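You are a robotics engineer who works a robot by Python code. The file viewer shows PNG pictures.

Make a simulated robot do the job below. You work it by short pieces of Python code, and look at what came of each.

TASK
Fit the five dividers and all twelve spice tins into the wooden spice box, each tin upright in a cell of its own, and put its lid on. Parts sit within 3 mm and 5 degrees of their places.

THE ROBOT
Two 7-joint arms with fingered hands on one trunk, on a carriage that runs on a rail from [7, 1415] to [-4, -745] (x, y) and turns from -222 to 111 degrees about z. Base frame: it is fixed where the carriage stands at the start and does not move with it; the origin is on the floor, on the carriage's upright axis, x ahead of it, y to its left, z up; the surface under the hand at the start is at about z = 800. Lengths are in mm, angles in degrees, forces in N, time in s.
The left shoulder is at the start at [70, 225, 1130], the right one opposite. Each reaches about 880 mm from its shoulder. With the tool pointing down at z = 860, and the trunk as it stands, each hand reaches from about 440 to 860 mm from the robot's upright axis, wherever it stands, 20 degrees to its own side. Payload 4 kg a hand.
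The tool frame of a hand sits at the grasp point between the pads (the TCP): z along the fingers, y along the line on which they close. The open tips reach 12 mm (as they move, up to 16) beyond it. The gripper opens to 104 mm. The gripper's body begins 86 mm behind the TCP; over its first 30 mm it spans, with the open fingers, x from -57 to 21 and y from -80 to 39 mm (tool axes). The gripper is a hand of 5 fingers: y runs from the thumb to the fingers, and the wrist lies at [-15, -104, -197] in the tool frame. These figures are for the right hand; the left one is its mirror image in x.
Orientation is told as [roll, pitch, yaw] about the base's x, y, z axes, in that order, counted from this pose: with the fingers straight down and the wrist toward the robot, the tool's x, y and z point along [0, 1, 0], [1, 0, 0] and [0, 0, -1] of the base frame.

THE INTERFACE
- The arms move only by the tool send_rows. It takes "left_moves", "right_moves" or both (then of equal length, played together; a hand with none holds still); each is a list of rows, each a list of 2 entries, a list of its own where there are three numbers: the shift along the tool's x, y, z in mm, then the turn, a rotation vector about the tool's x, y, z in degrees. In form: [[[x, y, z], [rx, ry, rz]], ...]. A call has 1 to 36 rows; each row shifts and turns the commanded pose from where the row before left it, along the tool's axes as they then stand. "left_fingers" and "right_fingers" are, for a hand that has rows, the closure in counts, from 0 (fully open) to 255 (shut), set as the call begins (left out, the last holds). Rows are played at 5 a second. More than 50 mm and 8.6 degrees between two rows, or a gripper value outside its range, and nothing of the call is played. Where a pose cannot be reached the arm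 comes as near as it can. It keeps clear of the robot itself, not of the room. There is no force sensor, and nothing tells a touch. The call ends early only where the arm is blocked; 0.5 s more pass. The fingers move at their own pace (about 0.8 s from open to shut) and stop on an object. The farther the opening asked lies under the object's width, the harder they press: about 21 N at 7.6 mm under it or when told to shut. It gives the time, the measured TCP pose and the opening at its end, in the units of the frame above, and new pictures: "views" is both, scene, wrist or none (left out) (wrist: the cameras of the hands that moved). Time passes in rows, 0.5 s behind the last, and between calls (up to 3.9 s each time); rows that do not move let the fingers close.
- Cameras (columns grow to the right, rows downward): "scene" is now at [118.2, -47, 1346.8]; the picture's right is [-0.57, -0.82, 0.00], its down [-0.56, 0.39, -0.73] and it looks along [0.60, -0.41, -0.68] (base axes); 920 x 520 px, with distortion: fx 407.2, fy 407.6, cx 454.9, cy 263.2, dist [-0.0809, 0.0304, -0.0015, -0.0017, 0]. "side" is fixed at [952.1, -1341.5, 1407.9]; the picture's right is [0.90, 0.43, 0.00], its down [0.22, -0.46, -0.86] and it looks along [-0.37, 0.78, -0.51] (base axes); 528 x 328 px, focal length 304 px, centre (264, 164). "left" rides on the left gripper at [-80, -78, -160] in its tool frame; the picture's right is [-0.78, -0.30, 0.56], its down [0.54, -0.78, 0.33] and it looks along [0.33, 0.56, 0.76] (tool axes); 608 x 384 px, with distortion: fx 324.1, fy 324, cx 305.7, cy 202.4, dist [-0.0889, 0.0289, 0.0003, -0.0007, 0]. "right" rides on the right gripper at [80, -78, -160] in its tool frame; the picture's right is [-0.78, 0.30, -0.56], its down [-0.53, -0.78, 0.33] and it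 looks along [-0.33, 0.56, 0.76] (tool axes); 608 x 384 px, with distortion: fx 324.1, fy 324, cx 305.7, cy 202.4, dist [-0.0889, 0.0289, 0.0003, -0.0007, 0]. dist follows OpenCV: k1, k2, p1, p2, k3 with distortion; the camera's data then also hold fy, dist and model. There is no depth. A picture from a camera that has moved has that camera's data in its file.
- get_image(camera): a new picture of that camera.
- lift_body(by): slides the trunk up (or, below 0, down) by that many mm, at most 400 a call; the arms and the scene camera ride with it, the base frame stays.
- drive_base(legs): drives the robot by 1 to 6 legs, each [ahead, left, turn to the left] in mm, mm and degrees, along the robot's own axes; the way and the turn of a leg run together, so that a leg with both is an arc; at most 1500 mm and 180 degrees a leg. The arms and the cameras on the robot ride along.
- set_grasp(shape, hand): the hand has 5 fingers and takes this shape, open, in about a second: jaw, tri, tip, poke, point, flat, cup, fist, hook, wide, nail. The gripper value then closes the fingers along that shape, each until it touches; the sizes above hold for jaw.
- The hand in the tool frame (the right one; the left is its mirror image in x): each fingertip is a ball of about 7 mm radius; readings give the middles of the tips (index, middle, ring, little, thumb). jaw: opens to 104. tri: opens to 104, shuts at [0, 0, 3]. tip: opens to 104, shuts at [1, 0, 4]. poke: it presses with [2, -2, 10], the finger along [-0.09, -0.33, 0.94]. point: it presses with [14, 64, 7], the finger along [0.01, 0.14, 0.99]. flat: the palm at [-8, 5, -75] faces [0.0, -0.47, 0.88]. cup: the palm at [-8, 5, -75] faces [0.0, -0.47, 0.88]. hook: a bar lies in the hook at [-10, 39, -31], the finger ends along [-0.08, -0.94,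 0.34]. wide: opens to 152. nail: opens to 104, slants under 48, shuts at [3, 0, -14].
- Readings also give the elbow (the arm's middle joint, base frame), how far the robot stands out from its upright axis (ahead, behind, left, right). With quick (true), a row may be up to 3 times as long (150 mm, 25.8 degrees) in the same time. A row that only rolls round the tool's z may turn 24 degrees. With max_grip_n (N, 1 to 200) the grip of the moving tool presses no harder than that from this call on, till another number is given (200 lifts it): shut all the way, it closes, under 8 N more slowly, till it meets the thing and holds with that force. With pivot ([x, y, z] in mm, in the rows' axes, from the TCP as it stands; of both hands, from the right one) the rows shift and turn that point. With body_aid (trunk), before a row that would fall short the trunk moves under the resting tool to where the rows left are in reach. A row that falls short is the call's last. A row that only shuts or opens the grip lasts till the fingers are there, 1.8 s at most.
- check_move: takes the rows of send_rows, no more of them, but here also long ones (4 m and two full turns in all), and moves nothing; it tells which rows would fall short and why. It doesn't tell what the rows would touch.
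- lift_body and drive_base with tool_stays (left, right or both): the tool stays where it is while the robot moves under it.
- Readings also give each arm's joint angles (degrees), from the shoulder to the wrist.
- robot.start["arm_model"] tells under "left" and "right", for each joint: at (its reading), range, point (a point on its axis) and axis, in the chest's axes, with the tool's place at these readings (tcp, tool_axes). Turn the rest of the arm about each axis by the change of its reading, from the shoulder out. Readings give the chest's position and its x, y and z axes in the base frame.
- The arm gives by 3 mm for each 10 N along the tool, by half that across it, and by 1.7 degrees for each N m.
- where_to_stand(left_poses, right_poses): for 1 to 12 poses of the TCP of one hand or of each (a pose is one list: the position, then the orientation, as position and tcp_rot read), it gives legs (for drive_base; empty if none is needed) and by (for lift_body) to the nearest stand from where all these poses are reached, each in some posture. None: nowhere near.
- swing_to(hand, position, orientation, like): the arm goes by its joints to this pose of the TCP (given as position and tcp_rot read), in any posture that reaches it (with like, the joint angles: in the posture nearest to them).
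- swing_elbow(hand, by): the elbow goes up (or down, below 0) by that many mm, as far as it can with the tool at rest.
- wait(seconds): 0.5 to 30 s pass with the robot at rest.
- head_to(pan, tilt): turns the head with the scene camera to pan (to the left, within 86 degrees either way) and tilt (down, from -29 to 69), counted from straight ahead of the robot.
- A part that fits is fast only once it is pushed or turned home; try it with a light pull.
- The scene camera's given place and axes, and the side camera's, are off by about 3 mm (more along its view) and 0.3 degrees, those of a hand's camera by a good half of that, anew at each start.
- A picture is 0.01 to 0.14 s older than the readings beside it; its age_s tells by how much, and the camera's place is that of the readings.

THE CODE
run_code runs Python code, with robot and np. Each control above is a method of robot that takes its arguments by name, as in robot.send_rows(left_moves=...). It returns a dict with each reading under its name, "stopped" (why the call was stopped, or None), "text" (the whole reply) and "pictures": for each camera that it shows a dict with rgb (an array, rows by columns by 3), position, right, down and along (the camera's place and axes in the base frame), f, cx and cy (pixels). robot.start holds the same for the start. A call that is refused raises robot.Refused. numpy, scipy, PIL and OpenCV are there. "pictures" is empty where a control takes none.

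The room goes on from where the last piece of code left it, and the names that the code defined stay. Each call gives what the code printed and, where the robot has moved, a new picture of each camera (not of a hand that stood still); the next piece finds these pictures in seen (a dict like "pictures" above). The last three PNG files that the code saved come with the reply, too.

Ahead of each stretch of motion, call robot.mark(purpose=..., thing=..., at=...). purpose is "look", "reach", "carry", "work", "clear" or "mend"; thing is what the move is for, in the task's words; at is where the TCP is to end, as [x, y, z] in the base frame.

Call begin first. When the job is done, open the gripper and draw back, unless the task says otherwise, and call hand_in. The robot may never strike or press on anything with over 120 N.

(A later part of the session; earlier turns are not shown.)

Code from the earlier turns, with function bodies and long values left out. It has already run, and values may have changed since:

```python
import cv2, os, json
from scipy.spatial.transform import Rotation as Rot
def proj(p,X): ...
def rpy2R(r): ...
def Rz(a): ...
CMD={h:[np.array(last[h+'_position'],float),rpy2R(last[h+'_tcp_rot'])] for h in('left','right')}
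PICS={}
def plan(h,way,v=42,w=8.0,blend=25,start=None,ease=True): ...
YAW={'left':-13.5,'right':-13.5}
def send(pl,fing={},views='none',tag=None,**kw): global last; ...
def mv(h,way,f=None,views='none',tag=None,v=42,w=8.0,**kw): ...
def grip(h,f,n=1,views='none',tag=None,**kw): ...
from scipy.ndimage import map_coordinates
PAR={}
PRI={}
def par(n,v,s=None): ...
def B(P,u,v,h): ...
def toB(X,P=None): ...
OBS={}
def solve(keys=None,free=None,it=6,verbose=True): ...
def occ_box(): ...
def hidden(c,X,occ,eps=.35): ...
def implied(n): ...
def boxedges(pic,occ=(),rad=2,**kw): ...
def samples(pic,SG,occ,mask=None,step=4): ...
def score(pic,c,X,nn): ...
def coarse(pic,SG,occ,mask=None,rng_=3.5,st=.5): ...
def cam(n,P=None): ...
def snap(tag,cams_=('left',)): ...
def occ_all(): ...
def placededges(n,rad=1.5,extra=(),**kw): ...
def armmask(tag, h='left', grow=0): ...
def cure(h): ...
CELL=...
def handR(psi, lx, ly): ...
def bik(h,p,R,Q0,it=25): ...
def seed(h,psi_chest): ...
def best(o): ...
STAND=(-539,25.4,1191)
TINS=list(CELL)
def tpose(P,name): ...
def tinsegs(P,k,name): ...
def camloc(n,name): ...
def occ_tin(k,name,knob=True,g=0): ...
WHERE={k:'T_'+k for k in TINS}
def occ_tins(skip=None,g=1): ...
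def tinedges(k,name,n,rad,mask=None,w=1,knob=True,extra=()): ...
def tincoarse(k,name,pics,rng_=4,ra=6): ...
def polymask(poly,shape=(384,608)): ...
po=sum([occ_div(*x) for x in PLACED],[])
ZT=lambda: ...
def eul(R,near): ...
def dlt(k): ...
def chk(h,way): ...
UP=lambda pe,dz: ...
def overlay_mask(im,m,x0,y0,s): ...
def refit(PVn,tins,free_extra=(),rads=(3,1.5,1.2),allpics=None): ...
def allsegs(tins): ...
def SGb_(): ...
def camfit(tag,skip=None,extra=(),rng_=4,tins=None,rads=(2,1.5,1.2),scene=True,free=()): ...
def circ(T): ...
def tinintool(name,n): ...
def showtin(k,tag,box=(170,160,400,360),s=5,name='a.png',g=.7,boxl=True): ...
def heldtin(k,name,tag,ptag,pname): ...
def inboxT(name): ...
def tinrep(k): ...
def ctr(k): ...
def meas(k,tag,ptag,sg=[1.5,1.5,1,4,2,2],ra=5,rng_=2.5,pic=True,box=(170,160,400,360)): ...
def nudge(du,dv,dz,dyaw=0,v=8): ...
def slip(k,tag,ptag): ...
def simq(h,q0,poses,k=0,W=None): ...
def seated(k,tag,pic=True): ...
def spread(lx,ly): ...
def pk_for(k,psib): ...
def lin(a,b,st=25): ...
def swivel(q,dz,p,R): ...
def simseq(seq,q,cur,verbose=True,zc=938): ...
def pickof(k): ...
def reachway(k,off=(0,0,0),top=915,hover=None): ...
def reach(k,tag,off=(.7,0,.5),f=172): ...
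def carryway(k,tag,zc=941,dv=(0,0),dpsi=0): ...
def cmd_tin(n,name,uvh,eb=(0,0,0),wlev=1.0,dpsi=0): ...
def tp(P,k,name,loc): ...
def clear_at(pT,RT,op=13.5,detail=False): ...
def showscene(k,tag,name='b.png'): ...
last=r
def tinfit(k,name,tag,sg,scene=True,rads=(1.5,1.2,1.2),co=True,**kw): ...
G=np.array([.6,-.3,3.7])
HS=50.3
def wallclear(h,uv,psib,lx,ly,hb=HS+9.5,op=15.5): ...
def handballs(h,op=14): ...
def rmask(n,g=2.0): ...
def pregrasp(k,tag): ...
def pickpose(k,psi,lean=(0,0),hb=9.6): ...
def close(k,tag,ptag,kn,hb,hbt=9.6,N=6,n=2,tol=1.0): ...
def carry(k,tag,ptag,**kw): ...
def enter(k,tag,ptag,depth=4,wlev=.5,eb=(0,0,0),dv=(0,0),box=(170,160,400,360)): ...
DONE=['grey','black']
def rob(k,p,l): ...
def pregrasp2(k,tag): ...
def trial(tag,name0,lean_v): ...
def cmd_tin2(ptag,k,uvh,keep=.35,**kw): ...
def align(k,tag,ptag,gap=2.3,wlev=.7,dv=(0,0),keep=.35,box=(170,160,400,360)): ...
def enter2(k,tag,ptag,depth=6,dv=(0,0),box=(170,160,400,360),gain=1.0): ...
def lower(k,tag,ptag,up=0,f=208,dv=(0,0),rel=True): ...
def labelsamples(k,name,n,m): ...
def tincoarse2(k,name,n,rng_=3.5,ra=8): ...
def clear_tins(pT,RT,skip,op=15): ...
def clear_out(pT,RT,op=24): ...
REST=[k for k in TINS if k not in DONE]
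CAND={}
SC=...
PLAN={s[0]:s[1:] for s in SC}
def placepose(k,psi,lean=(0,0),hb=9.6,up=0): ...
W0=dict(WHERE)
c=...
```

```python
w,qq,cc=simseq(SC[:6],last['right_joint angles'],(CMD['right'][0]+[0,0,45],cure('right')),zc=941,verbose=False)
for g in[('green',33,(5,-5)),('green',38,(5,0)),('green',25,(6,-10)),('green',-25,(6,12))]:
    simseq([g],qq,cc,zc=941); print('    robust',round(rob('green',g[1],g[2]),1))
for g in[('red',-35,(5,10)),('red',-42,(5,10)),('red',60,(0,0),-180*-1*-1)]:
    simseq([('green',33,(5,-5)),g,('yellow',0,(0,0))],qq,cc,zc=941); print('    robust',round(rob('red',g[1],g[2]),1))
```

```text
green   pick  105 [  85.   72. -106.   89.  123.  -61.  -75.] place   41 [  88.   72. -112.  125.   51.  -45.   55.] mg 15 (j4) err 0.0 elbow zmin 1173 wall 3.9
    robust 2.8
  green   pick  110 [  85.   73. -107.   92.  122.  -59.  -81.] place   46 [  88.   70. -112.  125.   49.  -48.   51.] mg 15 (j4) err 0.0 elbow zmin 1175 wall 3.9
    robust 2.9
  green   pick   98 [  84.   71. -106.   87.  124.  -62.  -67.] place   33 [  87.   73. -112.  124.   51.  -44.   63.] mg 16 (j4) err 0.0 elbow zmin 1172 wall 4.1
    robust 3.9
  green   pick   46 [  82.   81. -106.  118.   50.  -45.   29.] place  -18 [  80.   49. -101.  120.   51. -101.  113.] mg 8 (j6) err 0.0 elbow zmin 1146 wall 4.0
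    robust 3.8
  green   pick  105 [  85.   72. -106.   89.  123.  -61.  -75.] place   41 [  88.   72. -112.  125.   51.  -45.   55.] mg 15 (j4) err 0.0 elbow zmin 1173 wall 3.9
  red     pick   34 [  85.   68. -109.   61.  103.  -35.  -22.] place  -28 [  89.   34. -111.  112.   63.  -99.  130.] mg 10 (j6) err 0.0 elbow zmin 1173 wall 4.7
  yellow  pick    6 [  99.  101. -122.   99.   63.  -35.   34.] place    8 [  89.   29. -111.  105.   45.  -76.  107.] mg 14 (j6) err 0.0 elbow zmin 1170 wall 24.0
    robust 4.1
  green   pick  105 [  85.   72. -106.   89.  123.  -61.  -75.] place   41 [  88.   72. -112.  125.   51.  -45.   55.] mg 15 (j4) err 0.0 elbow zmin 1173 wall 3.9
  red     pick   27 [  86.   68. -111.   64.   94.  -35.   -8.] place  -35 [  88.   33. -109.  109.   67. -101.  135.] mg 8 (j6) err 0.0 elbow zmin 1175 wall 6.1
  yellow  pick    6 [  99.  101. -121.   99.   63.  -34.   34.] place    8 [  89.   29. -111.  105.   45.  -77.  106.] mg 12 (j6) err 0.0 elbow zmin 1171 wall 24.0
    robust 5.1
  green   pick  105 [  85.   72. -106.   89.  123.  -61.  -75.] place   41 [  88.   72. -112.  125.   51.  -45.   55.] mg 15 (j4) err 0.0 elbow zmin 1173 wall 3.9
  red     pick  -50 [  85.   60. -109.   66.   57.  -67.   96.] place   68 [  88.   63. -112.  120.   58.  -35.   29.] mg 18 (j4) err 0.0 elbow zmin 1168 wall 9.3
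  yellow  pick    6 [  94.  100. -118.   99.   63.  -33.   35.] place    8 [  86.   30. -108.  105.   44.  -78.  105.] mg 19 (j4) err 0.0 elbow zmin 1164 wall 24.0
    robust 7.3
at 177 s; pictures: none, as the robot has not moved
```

```python
PLAN['green']=(27,(6,-10)); PLAN['red']=(-40,(5,10)); PLAN['yellow']=(0,(0,0))
def pathclear(poses,op,skip=(),held=None):
    Bl=handballs('right',op); oc=occ_box()+[x for k_ in TINS if k_ not in skip for x in occ_tin(k_,WHERE[k_])]; out=[];outh=[]
    P=[CMD['right']]+list(poses)
    for (pa,Ra),(pb,Rb) in zip(P[:-1],P[1:]):
        for t in(.5,1):
            p=pa*(1-t)+pb*t; R=Rb if t==1 else Rot.from_matrix([Ra,Rb]).mean().as_matrix(); X=Bl[:,:3]@R.T+p
            out.append(min((np.linalg.norm((A:=(X-o)@R_)-np.clip(A,lo,hi),axis=1)-Bl[:,3]).min() for o,R_,lo,hi in oc))
            if held is not None:
                X=held@R.T+p; outh.append(min(np.linalg.norm((A:=(X-o)@R_)-np.clip(A,lo,hi),axis=1).min() for o,R_,lo,hi in oc))
    return np.round(out,0),np.round(outh,0)
def reachway(k,off=(0,0,0),zc=912):
    a=pickof(k); a=(a[0]+off,a[1]); p0=CMD['right'][0]; e0=cure('right'); d=a[0]-p0; d[2]=0; L=np.linalg.norm(d); u=d/L; way=[]
    if p0[2]<895: way+=[(p0+[0,0,26],e0,20),(np.r_[(p0+u*8)[:2],zc-4],e0+(a[1]-e0)*.08,32)]
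    return way+[(np.r_[(a[0]-u*14)[:2],zc-4],e0+(a[1]-e0)*.95),(a[0]+[0,0,28],a[1],30),(a[0],a[1],16)]
def reach(k,tag,off=(0,-.8,.3),f=185,prev=None):
    a=pickof(k); robot.mark(purpose='reach',thing=k+' spice tin',at=a[0].round(1).tolist())
    way=reachway(k,off); pl=plan('right',way); o=simq('right',last['right_joint angles'],pl[0]); cl=pathclear(pl[0],7+51*(1-f/255),skip=(k,prev))[0]
    print('rows',len(pl[0]),'margin %.0f'%min(x[2] for x in o),'elbow z %.0f'%min(x[3][2] for x in o),'clear',cl.astype(int).tolist())
    assert min(x[2] for x in o)>3 and cl[6:].min()>4
    if cl[:6].min()<3:   # near a wall: keep the fingers narrow till they are above the rim
        send({'right':plan('right',[(CMD['right'][0]+[0,0,30],cure('right'),18)])}); pl=plan('right',reachway(k,off))
    send({'right':pl},{'right':f}); snap(tag,['scene','right']); return pregrasp(k,tag)
kn,hb=reach('purple','p1',prev='orange')
```

```text
rows 10 margin 28 elbow z 1116 clear [25, 27, 31, 38, 37, 37, 32, 33, 25, 23, 22, 23, 25, 33, 33, 34, 28, 21, 19, 17]
right pos [ 477.3 -659.1  854.4] rot [-0.1, 0.0, 149.0] err [ 0.51 -0.53  0.52] [ 0.09 -0.05 -0.14] open 30.4 
   q [64.7, 72.0, -84.1, 103.2, 116.1, -78.0, -100.6] tips [[0.1, 20.8, 3.6], [-9.3, -3.7, -47.7], [-0.4, -23.3, 3.7]]
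t 179.6 chest [-2.5, -538.4, 1193.3] stopped None
cam [ 0.19 -0.22  0.75  0.05  0.05  0.06] +- [0.27 0.27 0.37] implied-cmd [-0.32  0.74  0.12] implied-read [-0.82  1.27 -0.4 ] edges 86
purple [ 476.82 -658.29   81.05] [46.25 28.46] knob in tool [ 0.29 -0.54] balls over top 10.0 [10.2  9.9]
at 180 s; pictures: scene, right, side, a.png
```

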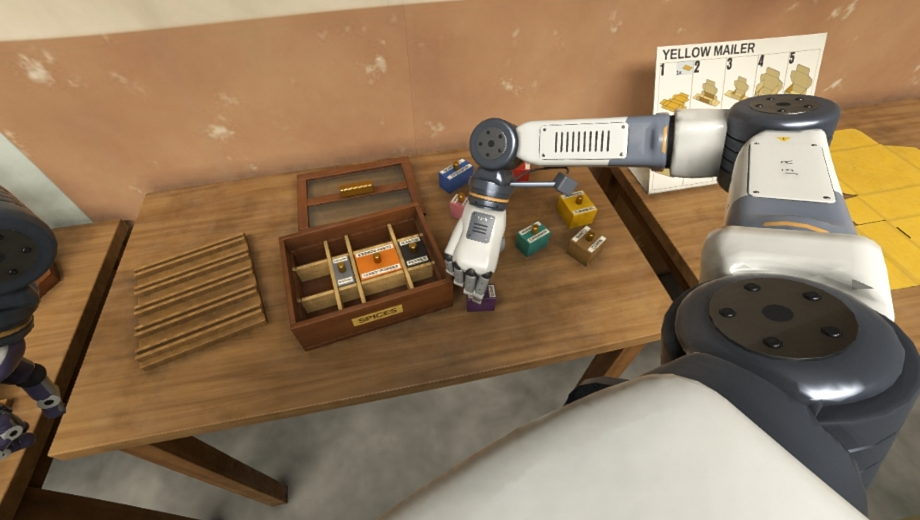

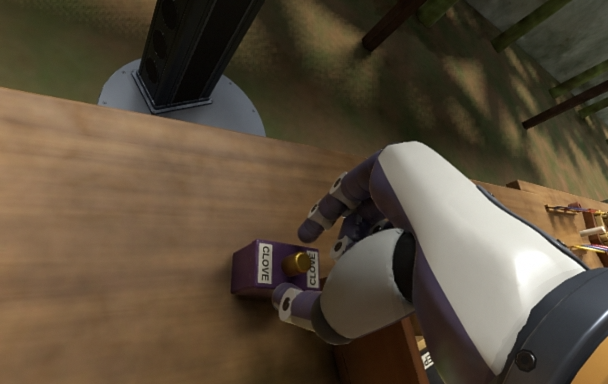

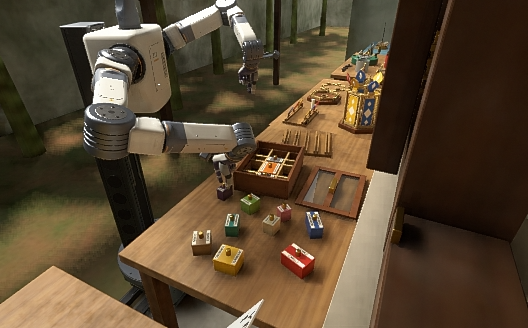

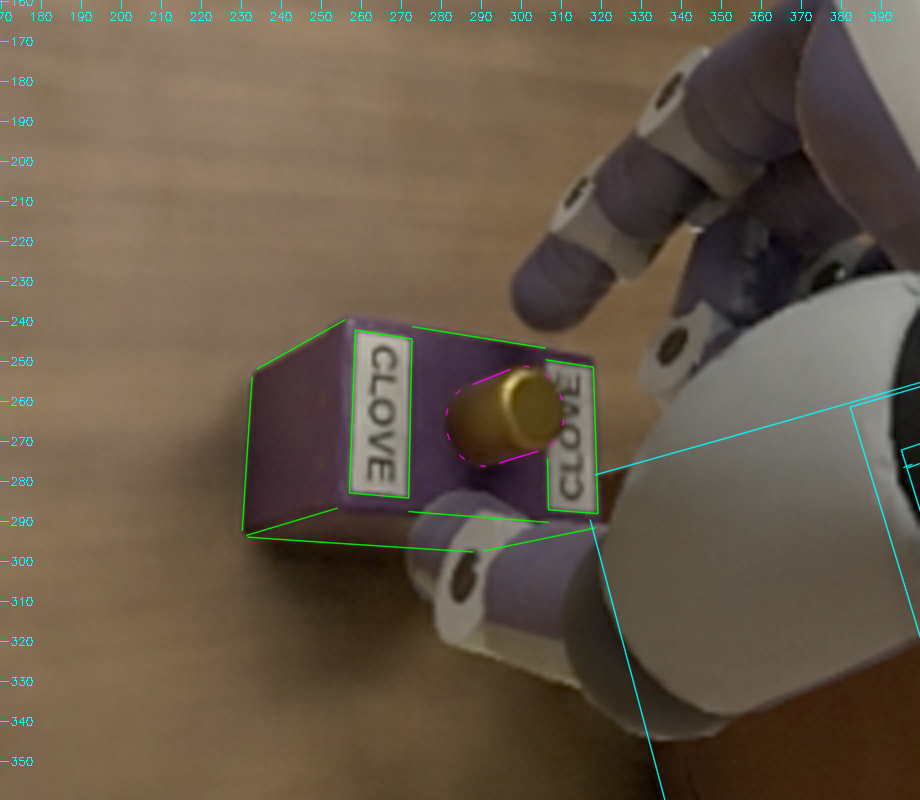

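```python
def close(k,tag,ptag,kn,hb,hbt=9.6,N=6,n=2,tol=1.2):
    pi,Ri=implied(ptag+':right'); d=Ri@np.r_[kn[:2]-G[:2],0]; d[2]-=hb-hbt
    if abs(kn[0]-G[0])>tol or abs(kn[1]-G[1])>2.2 or abs(hb-hbt)>1.6:
        print('shift',d.round(1)); send({'right':([(CMD['right'][0]+d,CMD['right'][1])],YAW['right'])},{'right':205})
    grip('right',255,n=n,max_grip_n=N); snap(tag,['scene','right']); n_=tag+':right'
    PAR['n_'+n_]=PAR['n_'+ptag+':right'].copy(); PRI['n_'+n_]=(PAR['n_'+n_].copy(),np.array([.4,.4,.4,.06,.06,.06]))
    camfit(tag,k,rng_=None); t=PAR['T_'+k]; par('G_'+k,[t[0],t[1],ZT(),t[2],0,0])
    tinfit(k,'G_'+k,tag,[3,3,.3,5,2,2],ra=12); print('moved',(PAR['G_'+k][[0,1,3]]-t).round(1)); showtin(k,tag,(170,160,400,360),4)
def camfit(tag,skip=None,extra=(),rng_=3,tins=None,rads=(2,1.5,1.2),scene=True,free=()):
    n=tag+':right'; s_=tag+':scene'; ts=[k for k in (tins or TINS) if k!=skip]; m=rmask(n); sm=armmask(tag,'right',4)
    if rng_: b=coarse(n,allsegs(ts),occ_all()+occ_tins(g=3),m,rng_=rng_,st=1)
    PVn=[(n,m,1)]+([(s_,sm,.6)] if scene else [])
    for rad in rads:
        for n_,mk,w in PVn:
            boxedges(n_,po+occ_tins(g=2),rad,mask=mk,w=w); placededges(n_,rad,occ_tins(g=2),mask=mk,w=w)
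            for k in ts: tinedges(k,WHERE[k],n_,rad,mk,w*(.3 if k in DONE else 1),knob=False)
        keys=[x for x in OBS if OBS[x]['pic'] in (n,s_) and not(skip and WHERE[skip] in OBS[x]['deps'])]
        solve(keys,free=['n_'+n,'n_'+s_]+list(free),it=3,verbose=False)
    pi,Ri=implied(n); rd=PICS[n]['read']
    print('cam',PAR['n_'+n].round(2),'implied-cmd',(pi-PICS[n]['cmd']['right'][0]).round(2),'implied-read',(pi-rd['right_position']).round(2),'edges',sum(len(OBS[x]['uv']) for x in keys if OBS[x]['pic']==n))
close('purple','p2','p1',kn,hb)
```

```text
right pos [ 477.4 -658.7  854.7] rot [-0.1, 0.0, 149.0] err [ 0.61 -0.13  0.82] [ 0.09 -0.05 -0.14] open 11.1 
   q [64.7, 72.0, -84.1, 103.3, 116.0, -78.0, -100.6] tips [[1.1, 11.0, 2.9], [-9.6, -4.2, -52.5], [0.1, -12.1, 3.1]]
t 181.5 chest [-2.5, -538.3, 1193.3] stopped None
cam [ 0.04 -0.12  0.85  0.05  0.04  0.07] implied-cmd [-0.22  0.93  0.16] implied-read [-0.83  1.06 -0.66] edges 16
coarse [ 7.44 -0.5   0.   -1.  ]
G_purple [ 475.96 -658.22  840.01   80.26   -1.52    0.63] +- [0.12 0.16 0.24 0.38 0.31 0.27] 
  knob axis at ball height (tool) [0.81 0.54] tips mid [ 0.6  -0.55] balls over top [11.5 10.6]
moved [-0.9  0.1 -0.8]
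at 182 s; pictures: scene, right, side, a.png
```

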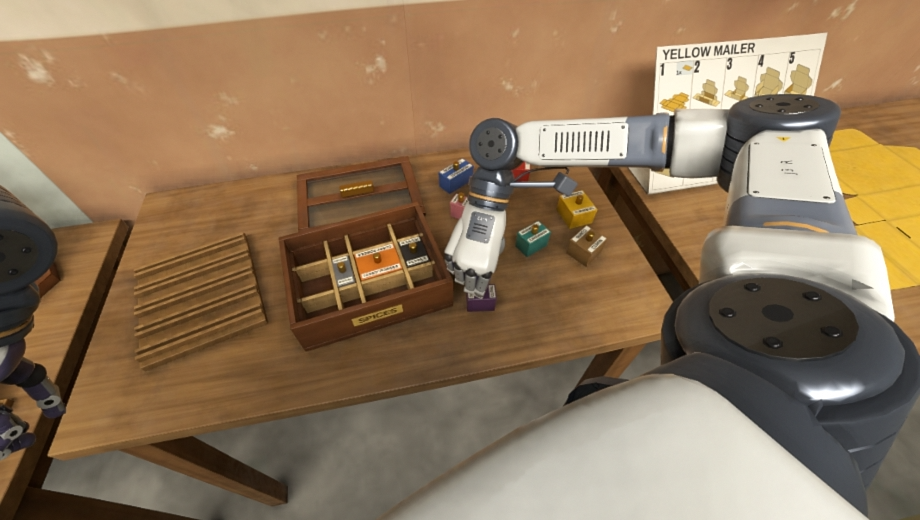

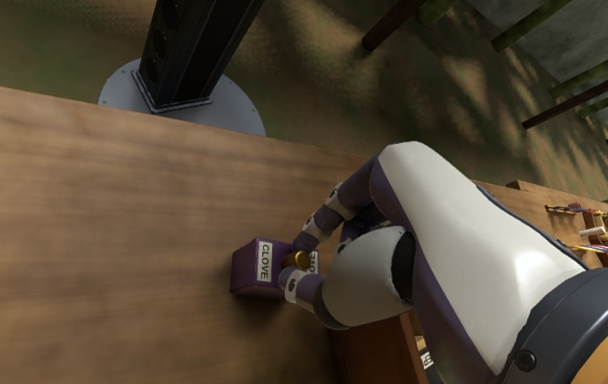

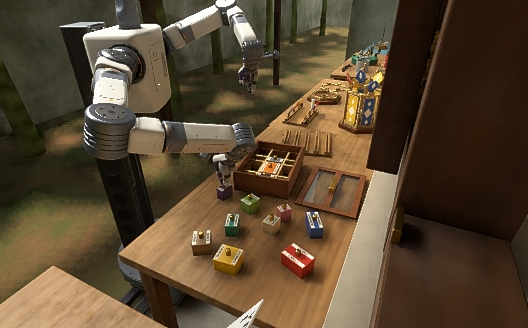

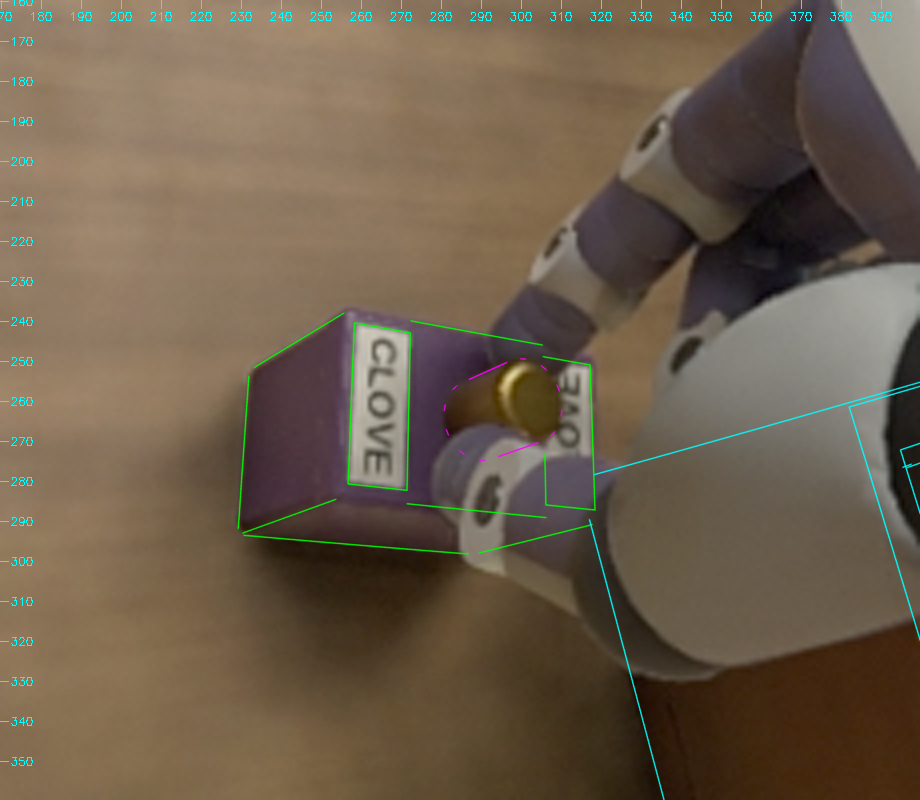

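```python
HOV=56+PAR['tg'][0]
def heldpts(k,n):
    pt,Rt=tinintool(WHERE[k],n); a,b=PAR['S_'+k]/2; H=PAR['tg'][0]
    return np.array([(x,y,z) for x in np.linspace(-a,a,7) for y in np.linspace(-b,b,7) for z in(-H,-H+12,-H+24) if abs(x)==a or abs(y)==b])@Rt.T+pt
def carryway(k,tag,zb=86,dv=(0,0),dpsi=0,bias=(.7,-.9,.3)):
    n=tag+':right'; p0=CMD['right'][0].copy(); e0=cure('right'); p1,e1=cmd_tin(n,WHERE[k],(*(ctr(k)+dv),HOV),wlev=.5,dpsi=dpsi)
    p1=p1+(implied(n)[0]-PICS[n]['cmd']['right'][0])+bias
    d=p1-p0; d[2]=0; L=np.linalg.norm(d); u=d/L; zc=p1[2]+zb-56
    gap=max(abs(toB(p0)[1])-126.7,abs(toB(p0)[0])-95.7)-np.hypot(*PAR['S_'+k])/2; s=float(np.clip(gap-8,3,55)); fr=s/L
    return [(p0+[0,0,26],e0,18),(np.r_[(p0+u*s*.25)[:2],zc-14],e0+(e1-e0)*fr*.25,36),(np.r_[(p0+d*fr)[:2],zc+1],e0+(e1-e0)*fr),(np.r_[(p1-u*10)[:2],zc],e0+(e1-e0)*.97),(np.r_[p1[:2],zc-5],e1,22),(p1,e1,14)]
def carry(k,tag,ptag,**kw):
    way=carryway(k,ptag,**kw); pl=plan('right',way); o=simq('right',last['right_joint angles'],pl[0]); cl,ch=pathclear(pl[0],12,skip=(k,),held=heldpts(k,ptag+':right'))
    print('rows',len(pl[0]),'margin %.0f'%min(x[2] for x in o),'elbow z %.0f'%min(x[3][2] for x in o),way[-1][1].round(1),'hand clear',cl.min(),'tin clear',ch.astype(int).tolist())
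    assert min(x[2] for x in o)>3 and ch.min()>=5 and cl.min()>5
    robot.mark(purpose='carry',thing=k+' spice tin',at=(way[-1][0]-[0,0,HOV-HS]).round(1).tolist())
    send({'right':pl}); snap(tag,['scene','right']); meas(k,tag,ptag,sg=[2,2,1.2,6,3,3],ra=8,rng_=2.5); showscene(k,tag); print(slip(k,tag,ptag))
carry('purple','p3','p2')
```

```text
rows 16 margin 25 elbow z 1137 [-0.  -0.8 76.8] hand clear 19.0 tin clear [25, 25, 25, 25, 24, 23, 19, 15, 10, 13, 13, 13, 13, 13, 13, 13, 13, 13, 13, 13, 13, 13, 13, 13, 12, 11, 8, 8, 8, 8, 8, 8]
right pos [ 501.8 -449.4  910.5] rot [0.1, -0.5, 76.9] err [ 0.29 -0.41 -0.11] [-0.29  0.19  0.14] open 11.1 
   q [76.3, 56.4, -89.0, 116.8, 71.0, -47.1, 12.6] tips [[1.1, 11.0, 2.9], [-9.2, -1.3, -58.9], [0.1, -12.1, 3.1]]
t 185.1 chest [-3.3, -538.1, 1191.3] stopped None
cam [ 0.57  0.34 -0.5   0.08 -0.07  0.08] implied-cmd [0.23 0.12 0.78] implied-read [-0.07  0.53  0.89] edges 401
rigid [-55.39  32.88  96.3    0.33   0.69   0.83]
coarse [ 7.83  0.    0.   -1.  ]
H_purple_p3 [ 501.18 -448.26  896.4     6.49   -0.97    1.28] +- [0.25 0.2  0.48 0.35 0.28 0.3 ] 
  knob axis at ball height (tool) [0.48 0.72] tips mid [ 0.6  -0.55] balls over top [12.5 11.4]
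purple top [-55.15  32.89  95.34] yaw -1.4 top leans (u,v) deg [1.3 0.9] bottom off centre [ 0.06 -1.56] low h 55.4 gaps near,far,right,left [ 1.7  1.6 -0.5  2.6]
('slip px,px,deg', array([-0.32,  0.78,  1.02]), 0.144)
at 185 s; pictures: scene, right, side, a.png, b.png
```

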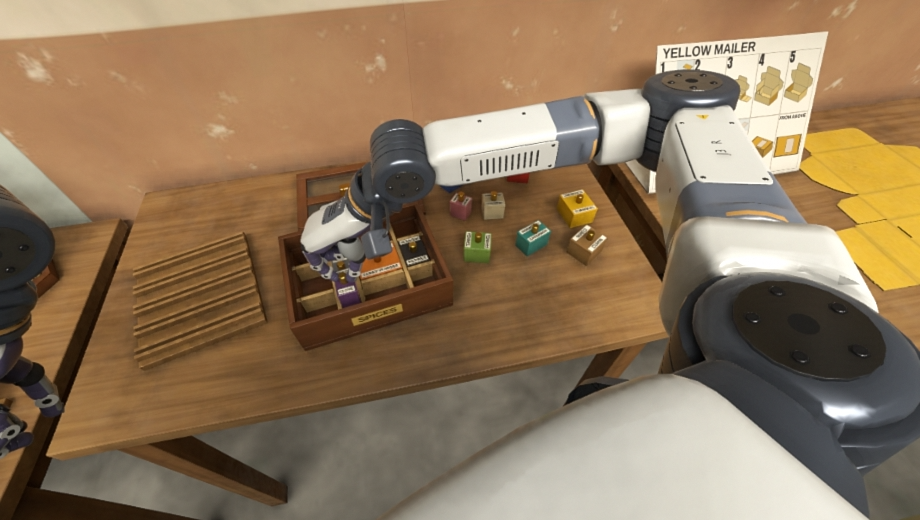

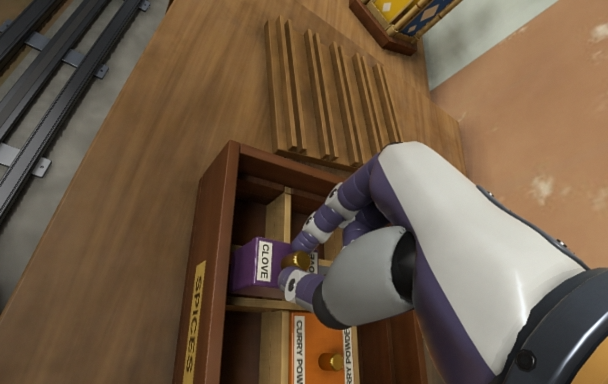

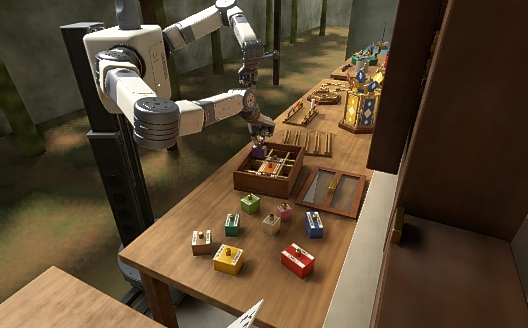

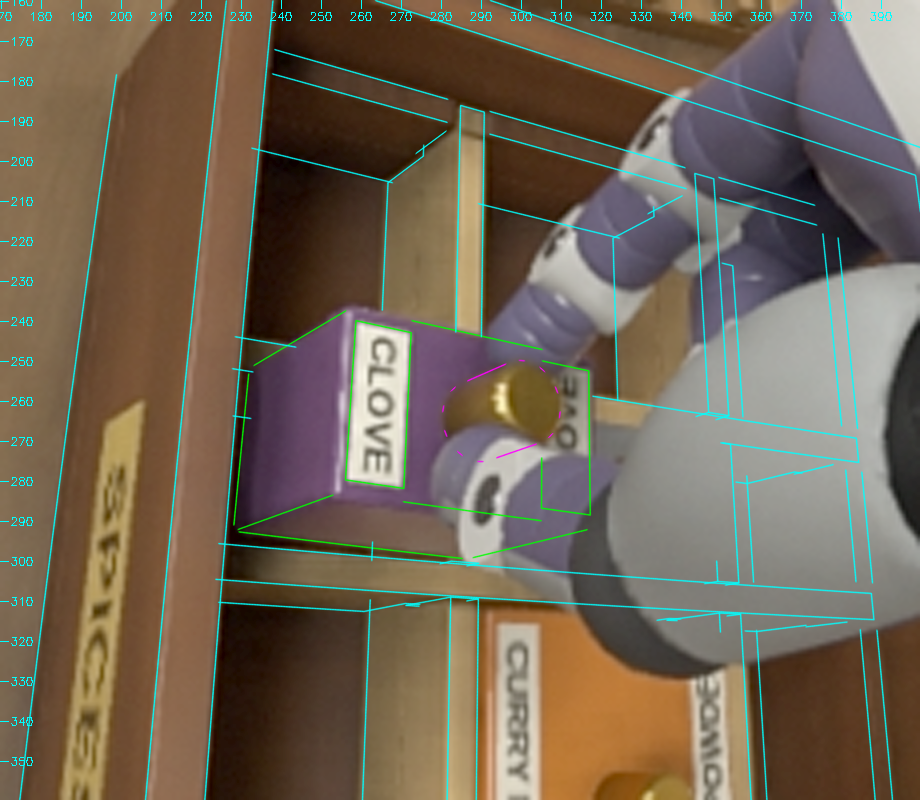

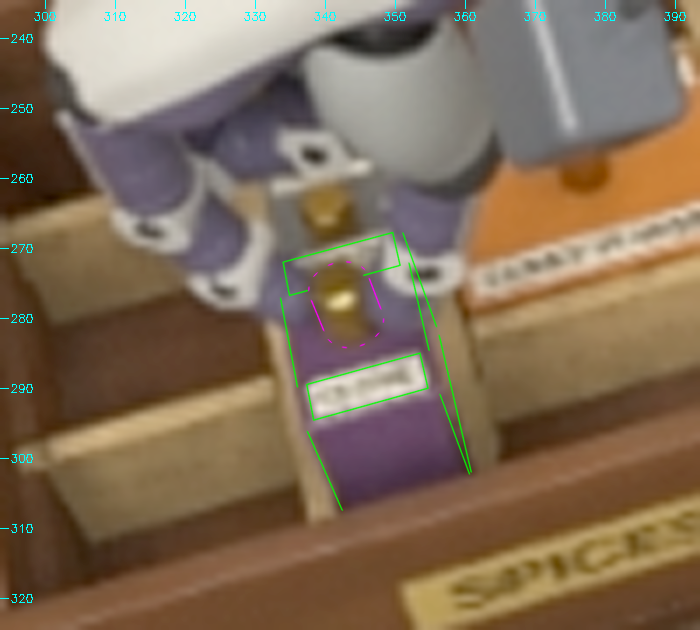

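```python
def align(k,tag,ptag,gap=2.3,wlev=.5,dv=(0,0),keep=.85,box=(170,160,400,360)):
    top,yaw,lean,bot=inboxT(WHERE[k]); c=ctr(k)+dv+np.radians(lean)*(1-wlev)*39.2
    p1,e1=cmd_tin2(ptag,k,(*c,45.6+gap+39.2),wlev=wlev,keep=keep); p=CMD['right'][0].copy(); print('step',(p1-p).round(1),(e1-cure('right')).round(1))
    way=[(np.r_[p1[:2],p[2]-1],e1,6),(p1,e1,6)] if p[2]-p1[2]>2 else [(p1,e1,2)]
    mv('right',way,w=6); snap(tag,['scene','right']); s=slip(k,tag,ptag); print(s)
    meas(k,tag,ptag,sg=[.7,.7,.7,1.5,1.5,1.5] if np.abs(s[1]).max()<.5 else [1.5,1.5,1.5,3,3,3],ra=2,rng_=1.5,box=box); showscene(k,tag)
align('purple','p4','p3')
```

```text
step [-0.8  1.  -8.1] [-0.4 -0.7  1.4]
right pos [ 500.3 -448.4  903.1] rot [-0.6, -1.3, 78.0] err [-0.45 -0.42  0.55] [-0.22 -0.1  -0.17] open 11.1 
   q [75.1, 56.4, -89.4, 116.8, 69.4, -45.5, 11.8] tips [[1.1, 11.0, 2.9], [-9.2, -1.3, -58.9], [0.1, -12.1, 3.1]]
t 185.9 chest [-3.3, -538.1, 1191.3] stopped None
('slip px,px,deg', array([0.03, 0.11, 0.03]), 0.078)
cam [ 0.05  0.58 -0.06  0.   -0.02  0.04] implied-cmd [ 0.02 -0.07  0.07] implied-read [ 0.47  0.35 -0.48] edges 378
rigid [-55.76  33.92  86.56  -0.3    0.34   0.62]
coarse [8. 0. 0. 0.]
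H_purple_p4 [ 500.48 -447.34  887.56    7.41   -0.55    0.4 ] +- [0.24 0.19 0.42 0.4  0.29 0.44] 
  knob axis at ball height (tool) [0.41 0.7 ] tips mid [ 0.6  -0.55] balls over top [12.5 11.5]
purple top [-55.72  33.9   86.5 ] yaw -0.5 top leans (u,v) deg [0.4 0.5] bottom off centre [ 0.11 -0.27] low h 47.0 gaps near,far,right,left [2.  1.8 1.1 1.7]
at 186 s; pictures: scene, right, side, a.png, b.png
```

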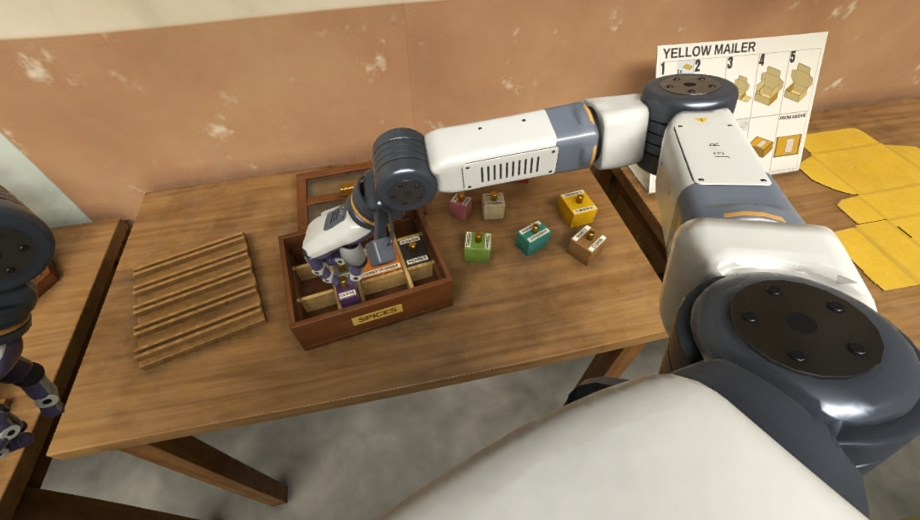

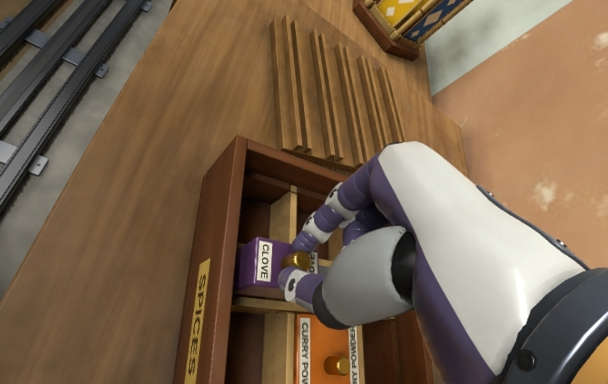

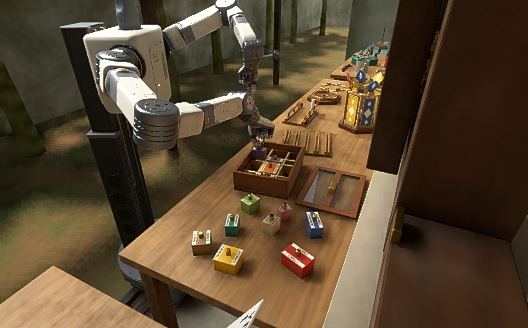

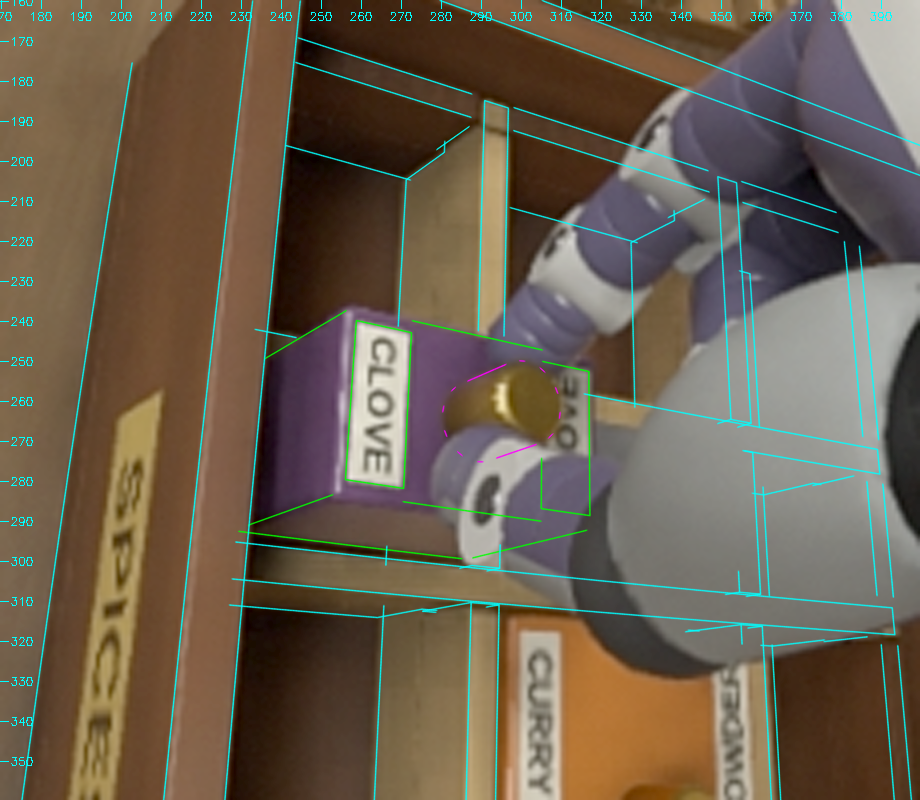

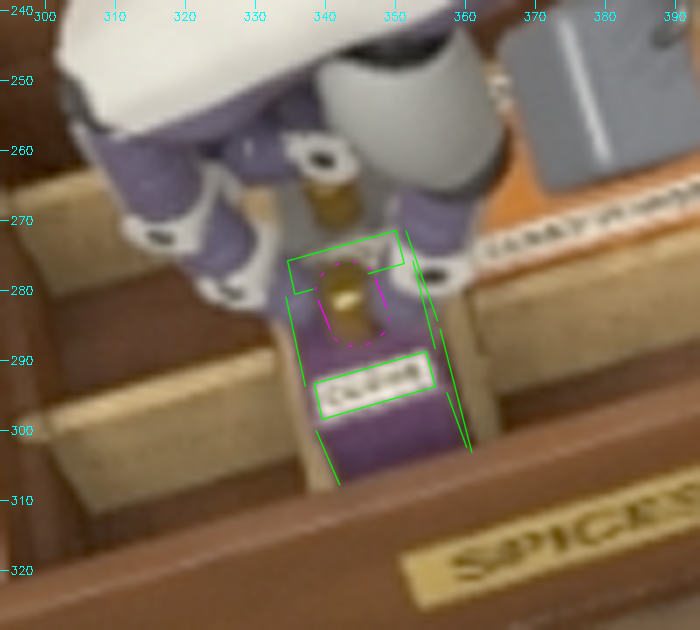

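```python
def measq(k,tag,ptag,box=(170,160,400,360)):
    s=slip(k,tag,ptag); print(s); big=np.abs(s[1]).max()
    if big<.5: meas(k,tag,ptag,sg=[.5,.5,.5,1,.7,.7],ra=0,rng_=0,box=box)
    else: meas(k,tag,ptag,sg=[2,2,2,4,6,6],ra=4,rng_=2.5,box=box)
    return big
def enter2(k,tag,ptag,depth=6,dv=(0,0),gain=1.0):
    top,yaw,lean,bot=inboxT(WHERE[k]); d=(ctr(k)+dv-bot[:2])*gain; dz=45.6-depth-bot[2]; print('step',d.round(1),round(dz,1),round(-yaw,1))
    p=CMD['right'][0]; e=cure('right')+[0,0,-yaw if abs(yaw)>.6 else 0]; D=Rz(PAR['box'][2])@[*d,0]
    way=[(p+D,e,2.0),(p+D+[0,0,dz],e,5)] if np.hypot(*d)>.45 or abs(yaw)>.6 else [(p+[0,0,dz],e,5)]
    r=mv('right',way,w=4); snap(tag,['scene','right']); big=measq(k,tag,ptag); showscene(k,tag)
    dzerr=(r['right_position'][2]-CMD['right'][0][2])-(PICS[ptag+':right']['read']['right_position'][2]-PICS[ptag+':right']['cmd']['right'][0][2])
    print('slip %.2f, z lag change %.1f'%(big,dzerr)); return big<.45 and dzerr<1.6
def lower(k,tag,ptag,up=0,f=208,dv=(0,0),rel=True):
    top,yaw,lean,bot=inboxT(WHERE[k]); d=(ctr(k)+dv-(top[:2]+bot[:2])/2)*.7
    p1=CMD['right'][0]+Rz(PAR['box'][2])@[*d,HS+up-top[2]]; e1=cure('right'); pi,Ri=implied(ptag+':right'); pa=pi+p1-CMD['right'][0]
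    print('step',(p1-CMD['right'][0]).round(1),'wall',clear_at(pa,Ri,11.5,True),clear_at(pa,Ri,7+51*(1-f/255),True))
    r=mv('right',[(p1,e1,12)]); snap(tag,['scene','right']); big=measq(k,tag,ptag)
    top,yaw,lean,bot=inboxT(WHERE[k])
    if rel and top[2]<HS+up+2.5 and np.abs(lean).max()<5 and r['right_position'][2]-p1[2]<4:
        robot.mark(purpose='clear',thing=k+' spice tin',at=(p1+[0,0,45]).round(1).tolist()); grip('right',f); DONE.append(k)
        snap(tag+'r',['scene','right']); d=PAR[WHERE[k]].copy(); d[2]=PAR['zt'][0]+HS; d[4:]=0; par('P_'+k,d); WHERE[k]='P_'+k; n=tag+'r:right'
        PAR['n_'+n]=PAR['n_'+tag+':right'].copy(); camfit(tag+'r',k,rng_=None); tinfit(k,'P_'+k,tag+'r',[1.5,1.5,1.5,3,1,1],ra=3,rng_=2); tinrep(k); showtin(k,tag+'r',(170,160,400,360),4); return True
    print('NOT RELEASED'); return False
if enter2('purple','p5','p4'): lower('purple','p6','p5')
```

```text
step [-0.1  0.3] -7.7 0.5
right pos [ 501.1 -447.9  895.2] rot [-0.6, -1.4, 78.0] err [0.35 0.08 0.34] [-0.12 -0.12 -0.17] open 11.1 
   q [74.2, 56.3, -89.6, 116.4, 68.5, -44.8, 11.9] tips [[1.1, 11.0, 2.9], [-9.2, -1.3, -58.9], [0.1, -12.1, 3.1]]
t 186.8 chest [-3.3, -538.1, 1191.3] stopped None
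('slip px,px,deg', array([ 0.1 , -0.7 , -1.31]), 0.076)
cam [ 0.04  0.02 -0.66 -0.    0.03 -0.01] implied-cmd [ 0.08 -0.06  0.77] implied-read [-0.26 -0.14  0.43] edges 371
rigid [-55.62  33.91  79.52  -0.45   0.3    0.52]
coarse [ 7.76  0.   -0.5  -1.  ]
H_purple_p5 [ 500.09 -447.64  881.34    7.15   -1.15    0.62] +- [0.35 0.26 0.61 0.44 0.34 0.5 ] 
  knob axis at ball height (tool) [0.81 0.42] tips mid [ 0.6  -0.55] balls over top [11.9 10.6]
purple top [-56.15  33.66  80.27] yaw -0.7 top leans (u,v) deg [0.6 1.1] bottom off centre [-0.48 -0.93] low h 40.5 gaps near,far,right,left [1.3 2.3 0.3 2.2]
slip 1.31, z lag change -0.2
at 187 s; pictures: scene, right, side, a.png, b.png
```

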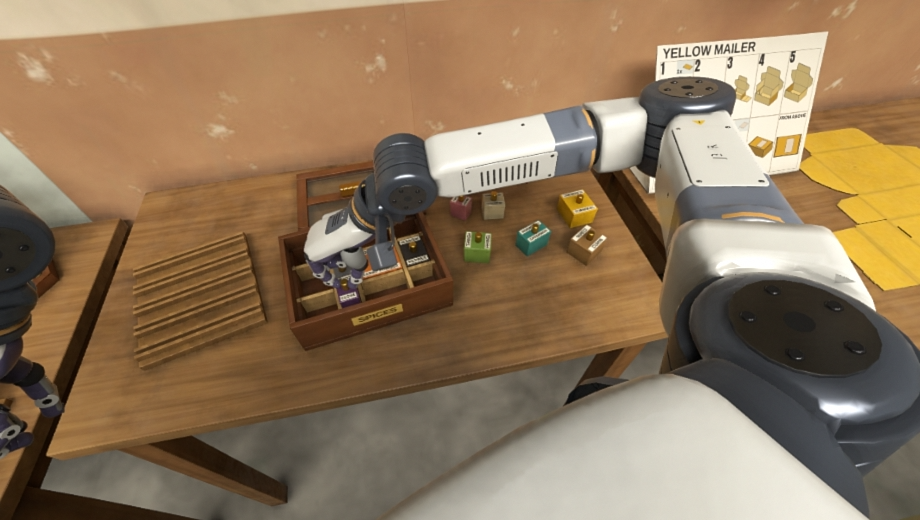

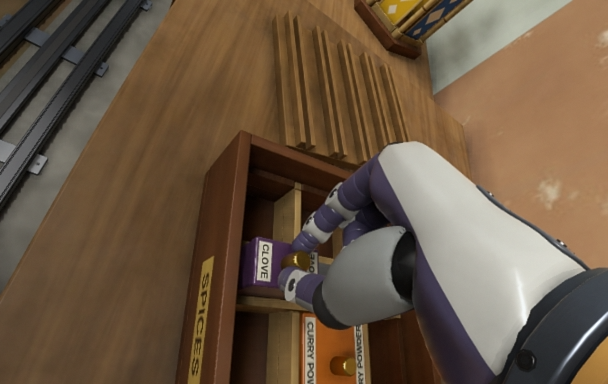

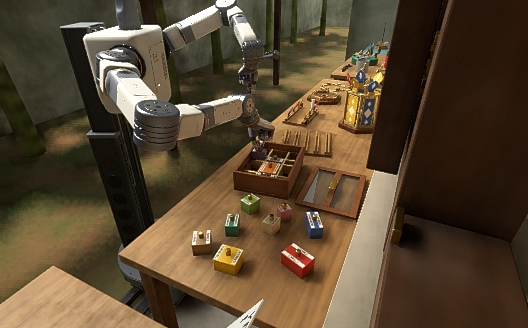

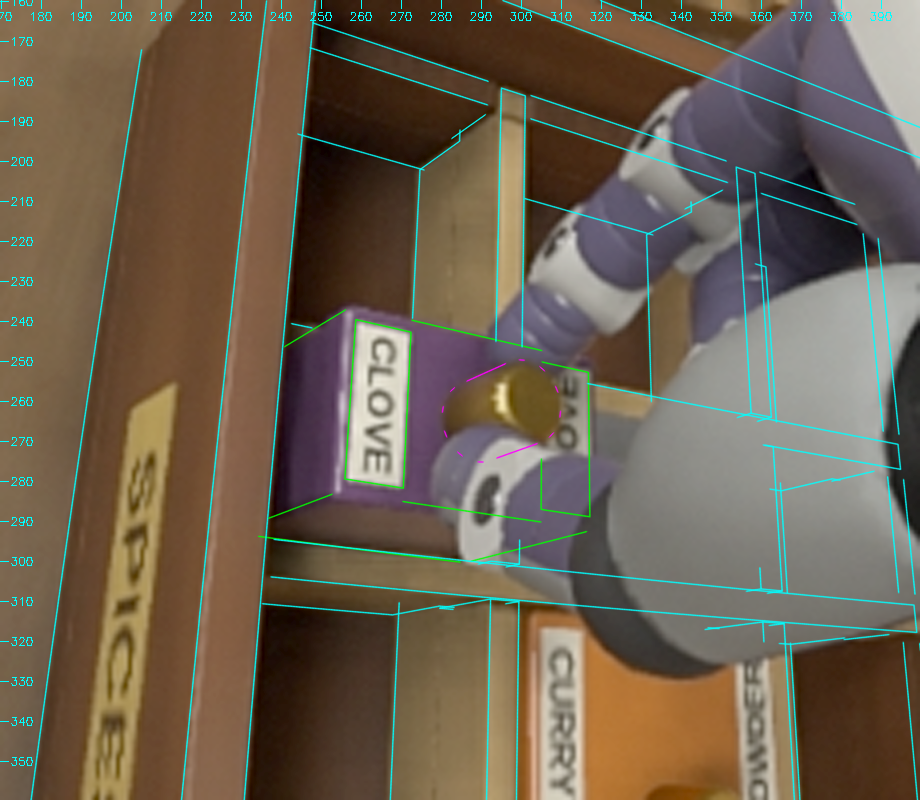

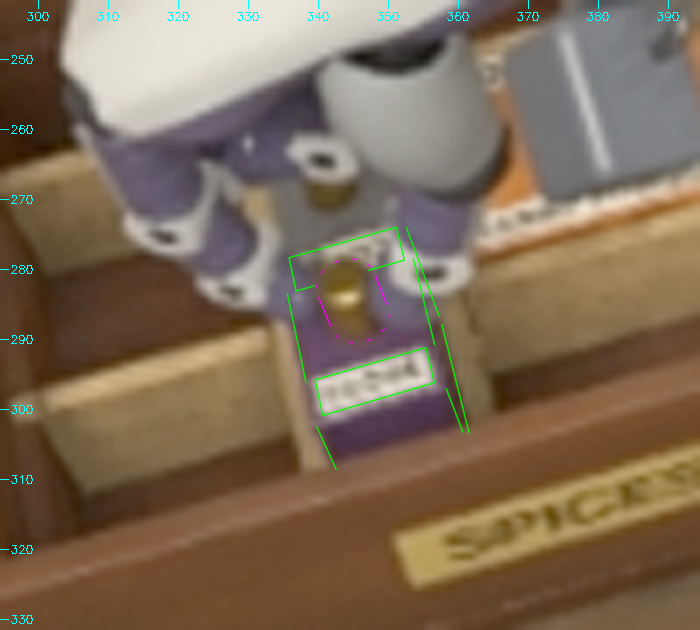

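```python
def slip(k,tag,ptag,name=None):
    n=tag+':right'; pn=ptag+':right'; name=name or ('H_%s_%s'%(k,ptag) if 'H_%s_%s'%(k,ptag) in PAR else 'G_'+k); p,R=tpose(PAR,name); a,b=PAR['S_'+k]/2-.6
    m=polymask(proj(cam(pn),np.array([[a,b,0],[a,-b,0],[-a,-b,0],[-a,b,0]])@R.T+p))&(1-rmask(pn,3))
    f=lambda x:cv2.GaussianBlur(np.log(PICS[x]['rgb'].astype(np.float64).mean(2)+8),(0,0),.8)
    A,B_=f(pn),f(n); hp=lambda I:I-cv2.GaussianBlur(I,(0,0),3); A,B_=hp(A),hp(B_); m=cv2.erode(m,np.ones((3,3),np.uint8)); ys,xs=np.nonzero(m); c0=proj(cam(pn),p)[0]; a_=A[ys,xs]; M=np.c_[a_,np.ones(len(a_))]
    def res(x):
        d=map_coordinates(B_,[ys+x[1]+x[2]*(xs-c0[0])/57.3,xs+x[0]-x[2]*(ys-c0[1])/57.3],order=1)
        return d-M@np.linalg.lstsq(M,d,rcond=None)[0]
    x=np.zeros(3)
    for _ in range(15):
        r0=res(x); w=1/np.sqrt(1+(r0/.04)**2); J=np.array([(res(x+d)-res(x-d))/.4 for d in np.eye(3)*.2]).T; x=x-np.linalg.lstsq(J*w[:,None],r0*w,rcond=None)[0]
    return 'slip px,px,deg',x.round(2),round(float(np.std(res(x))),3)
print(slip('purple','p5','p4'),slip('purple','p4','p3'),slip('orange','o4','o3'),slip('orange','oA','o9'))
if np.abs(slip('purple','p5','p4')[1]).max()<.45: lower('purple','p6','p5')
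```

```text
('slip px,px,deg', array([-0.01, -0.  ,  0.02]), 0.011) ('slip px,px,deg', array([-0.  ,  0.02, -0.01]), 0.013) ('slip px,px,deg', array([-1.24, -0.04,  0.1 ]), 0.039) ('slip px,px,deg', array([-0.05, -0.09,  0.13]), 0.02)
step [  0.1   0.4 -30. ] wall (np.float64(14.9), [1.0, -27.0, -23.0]) (np.float64(13.6), [6.0, -32.0, -10.0])
right pos [ 501.3 -448.   865.2] rot [-0.7, -1.4, 78.0] err [ 0.42 -0.42  0.31] [-0.14 -0.22 -0.17] open 11.1 
   q [70.9, 55.3, -90.6, 114.4, 65.1, -42.0, 11.9] tips [[1.1, 11.0, 2.9], [-9.2, -1.3, -58.9], [0.1, -12.1, 3.1]]
t 188.0 chest [-3.7, -538.3, 1191.3] stopped None
('slip px,px,deg', array([ 0.36, -0.05, -0.21]), 0.089)
cam [ 0.17  0.35 -0.61 -0.03  0.06 -0.05] implied-cmd [ 0.15 -0.39  1.37] implied-read [-0.26  0.03  1.05] edges 364
rigid [-55.92  33.69  50.89  -0.75   0.55   1.19]
coarse [8.7 0.  0.  0. ]
H_purple_p6 [ 500.31 -447.59  852.17    7.33   -0.89    0.23] +- [0.24 0.2  0.39 0.64 0.6  0.44] 
  knob axis at ball height (tool) [0.84 0.32] tips mid [ 0.6  -0.55] balls over top [11.6 10.5]
purple top [-55.92  33.67  51.11] yaw -0.5 top leans (u,v) deg [0.2 0.9] bottom off centre [ 0.02 -0.74] low h 11.6 gaps near,far,right,left [1.9 1.8 0.6 2.1]
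right pos [ 502.2 -447.   864. ] rot [-0.6, -1.3, 78.0] err [ 1.32  0.58 -0.89] [-0.22 -0.1  -0.17] open 18.9 
   q [70.8, 55.3, -90.6, 114.3, 65.1, -41.9, 11.9] tips [[0.3, 17.4, 4.1], [-9.0, -3.7, -51.5], [0.1, -16.9, 3.4]]
t 189.4 chest [-3.4, -538.1, 1191.3] stopped None
cam [-0.45  0.58 -0.87 -0.03  0.04 -0.07] implied-cmd [ 0.37 -0.62 -0.04] implied-read [-0.95 -1.2   0.85] edges 366
coarse [9.02 0.5  0.   0.  ]
P_purple [ 500.41 -447.66  852.16    7.4    -0.07    0.15] +- [0.48 0.34 0.81 0.51 0.64 0.53] 
  knob axis at ball height (tool) [0.96 0.29] tips mid [0.2  0.25] balls over top [9.  8.8]
purple top [-55.83  33.59  51.1 ] yaw -0.5 top leans (u,v) deg [0.1 0.1] bottom off centre [ 0.17 -0.26] low h 11.8 gaps near,far,right,left [2.  1.7 1.1 1.6]
at 189 s; pictures: scene, right, side, a.png
```

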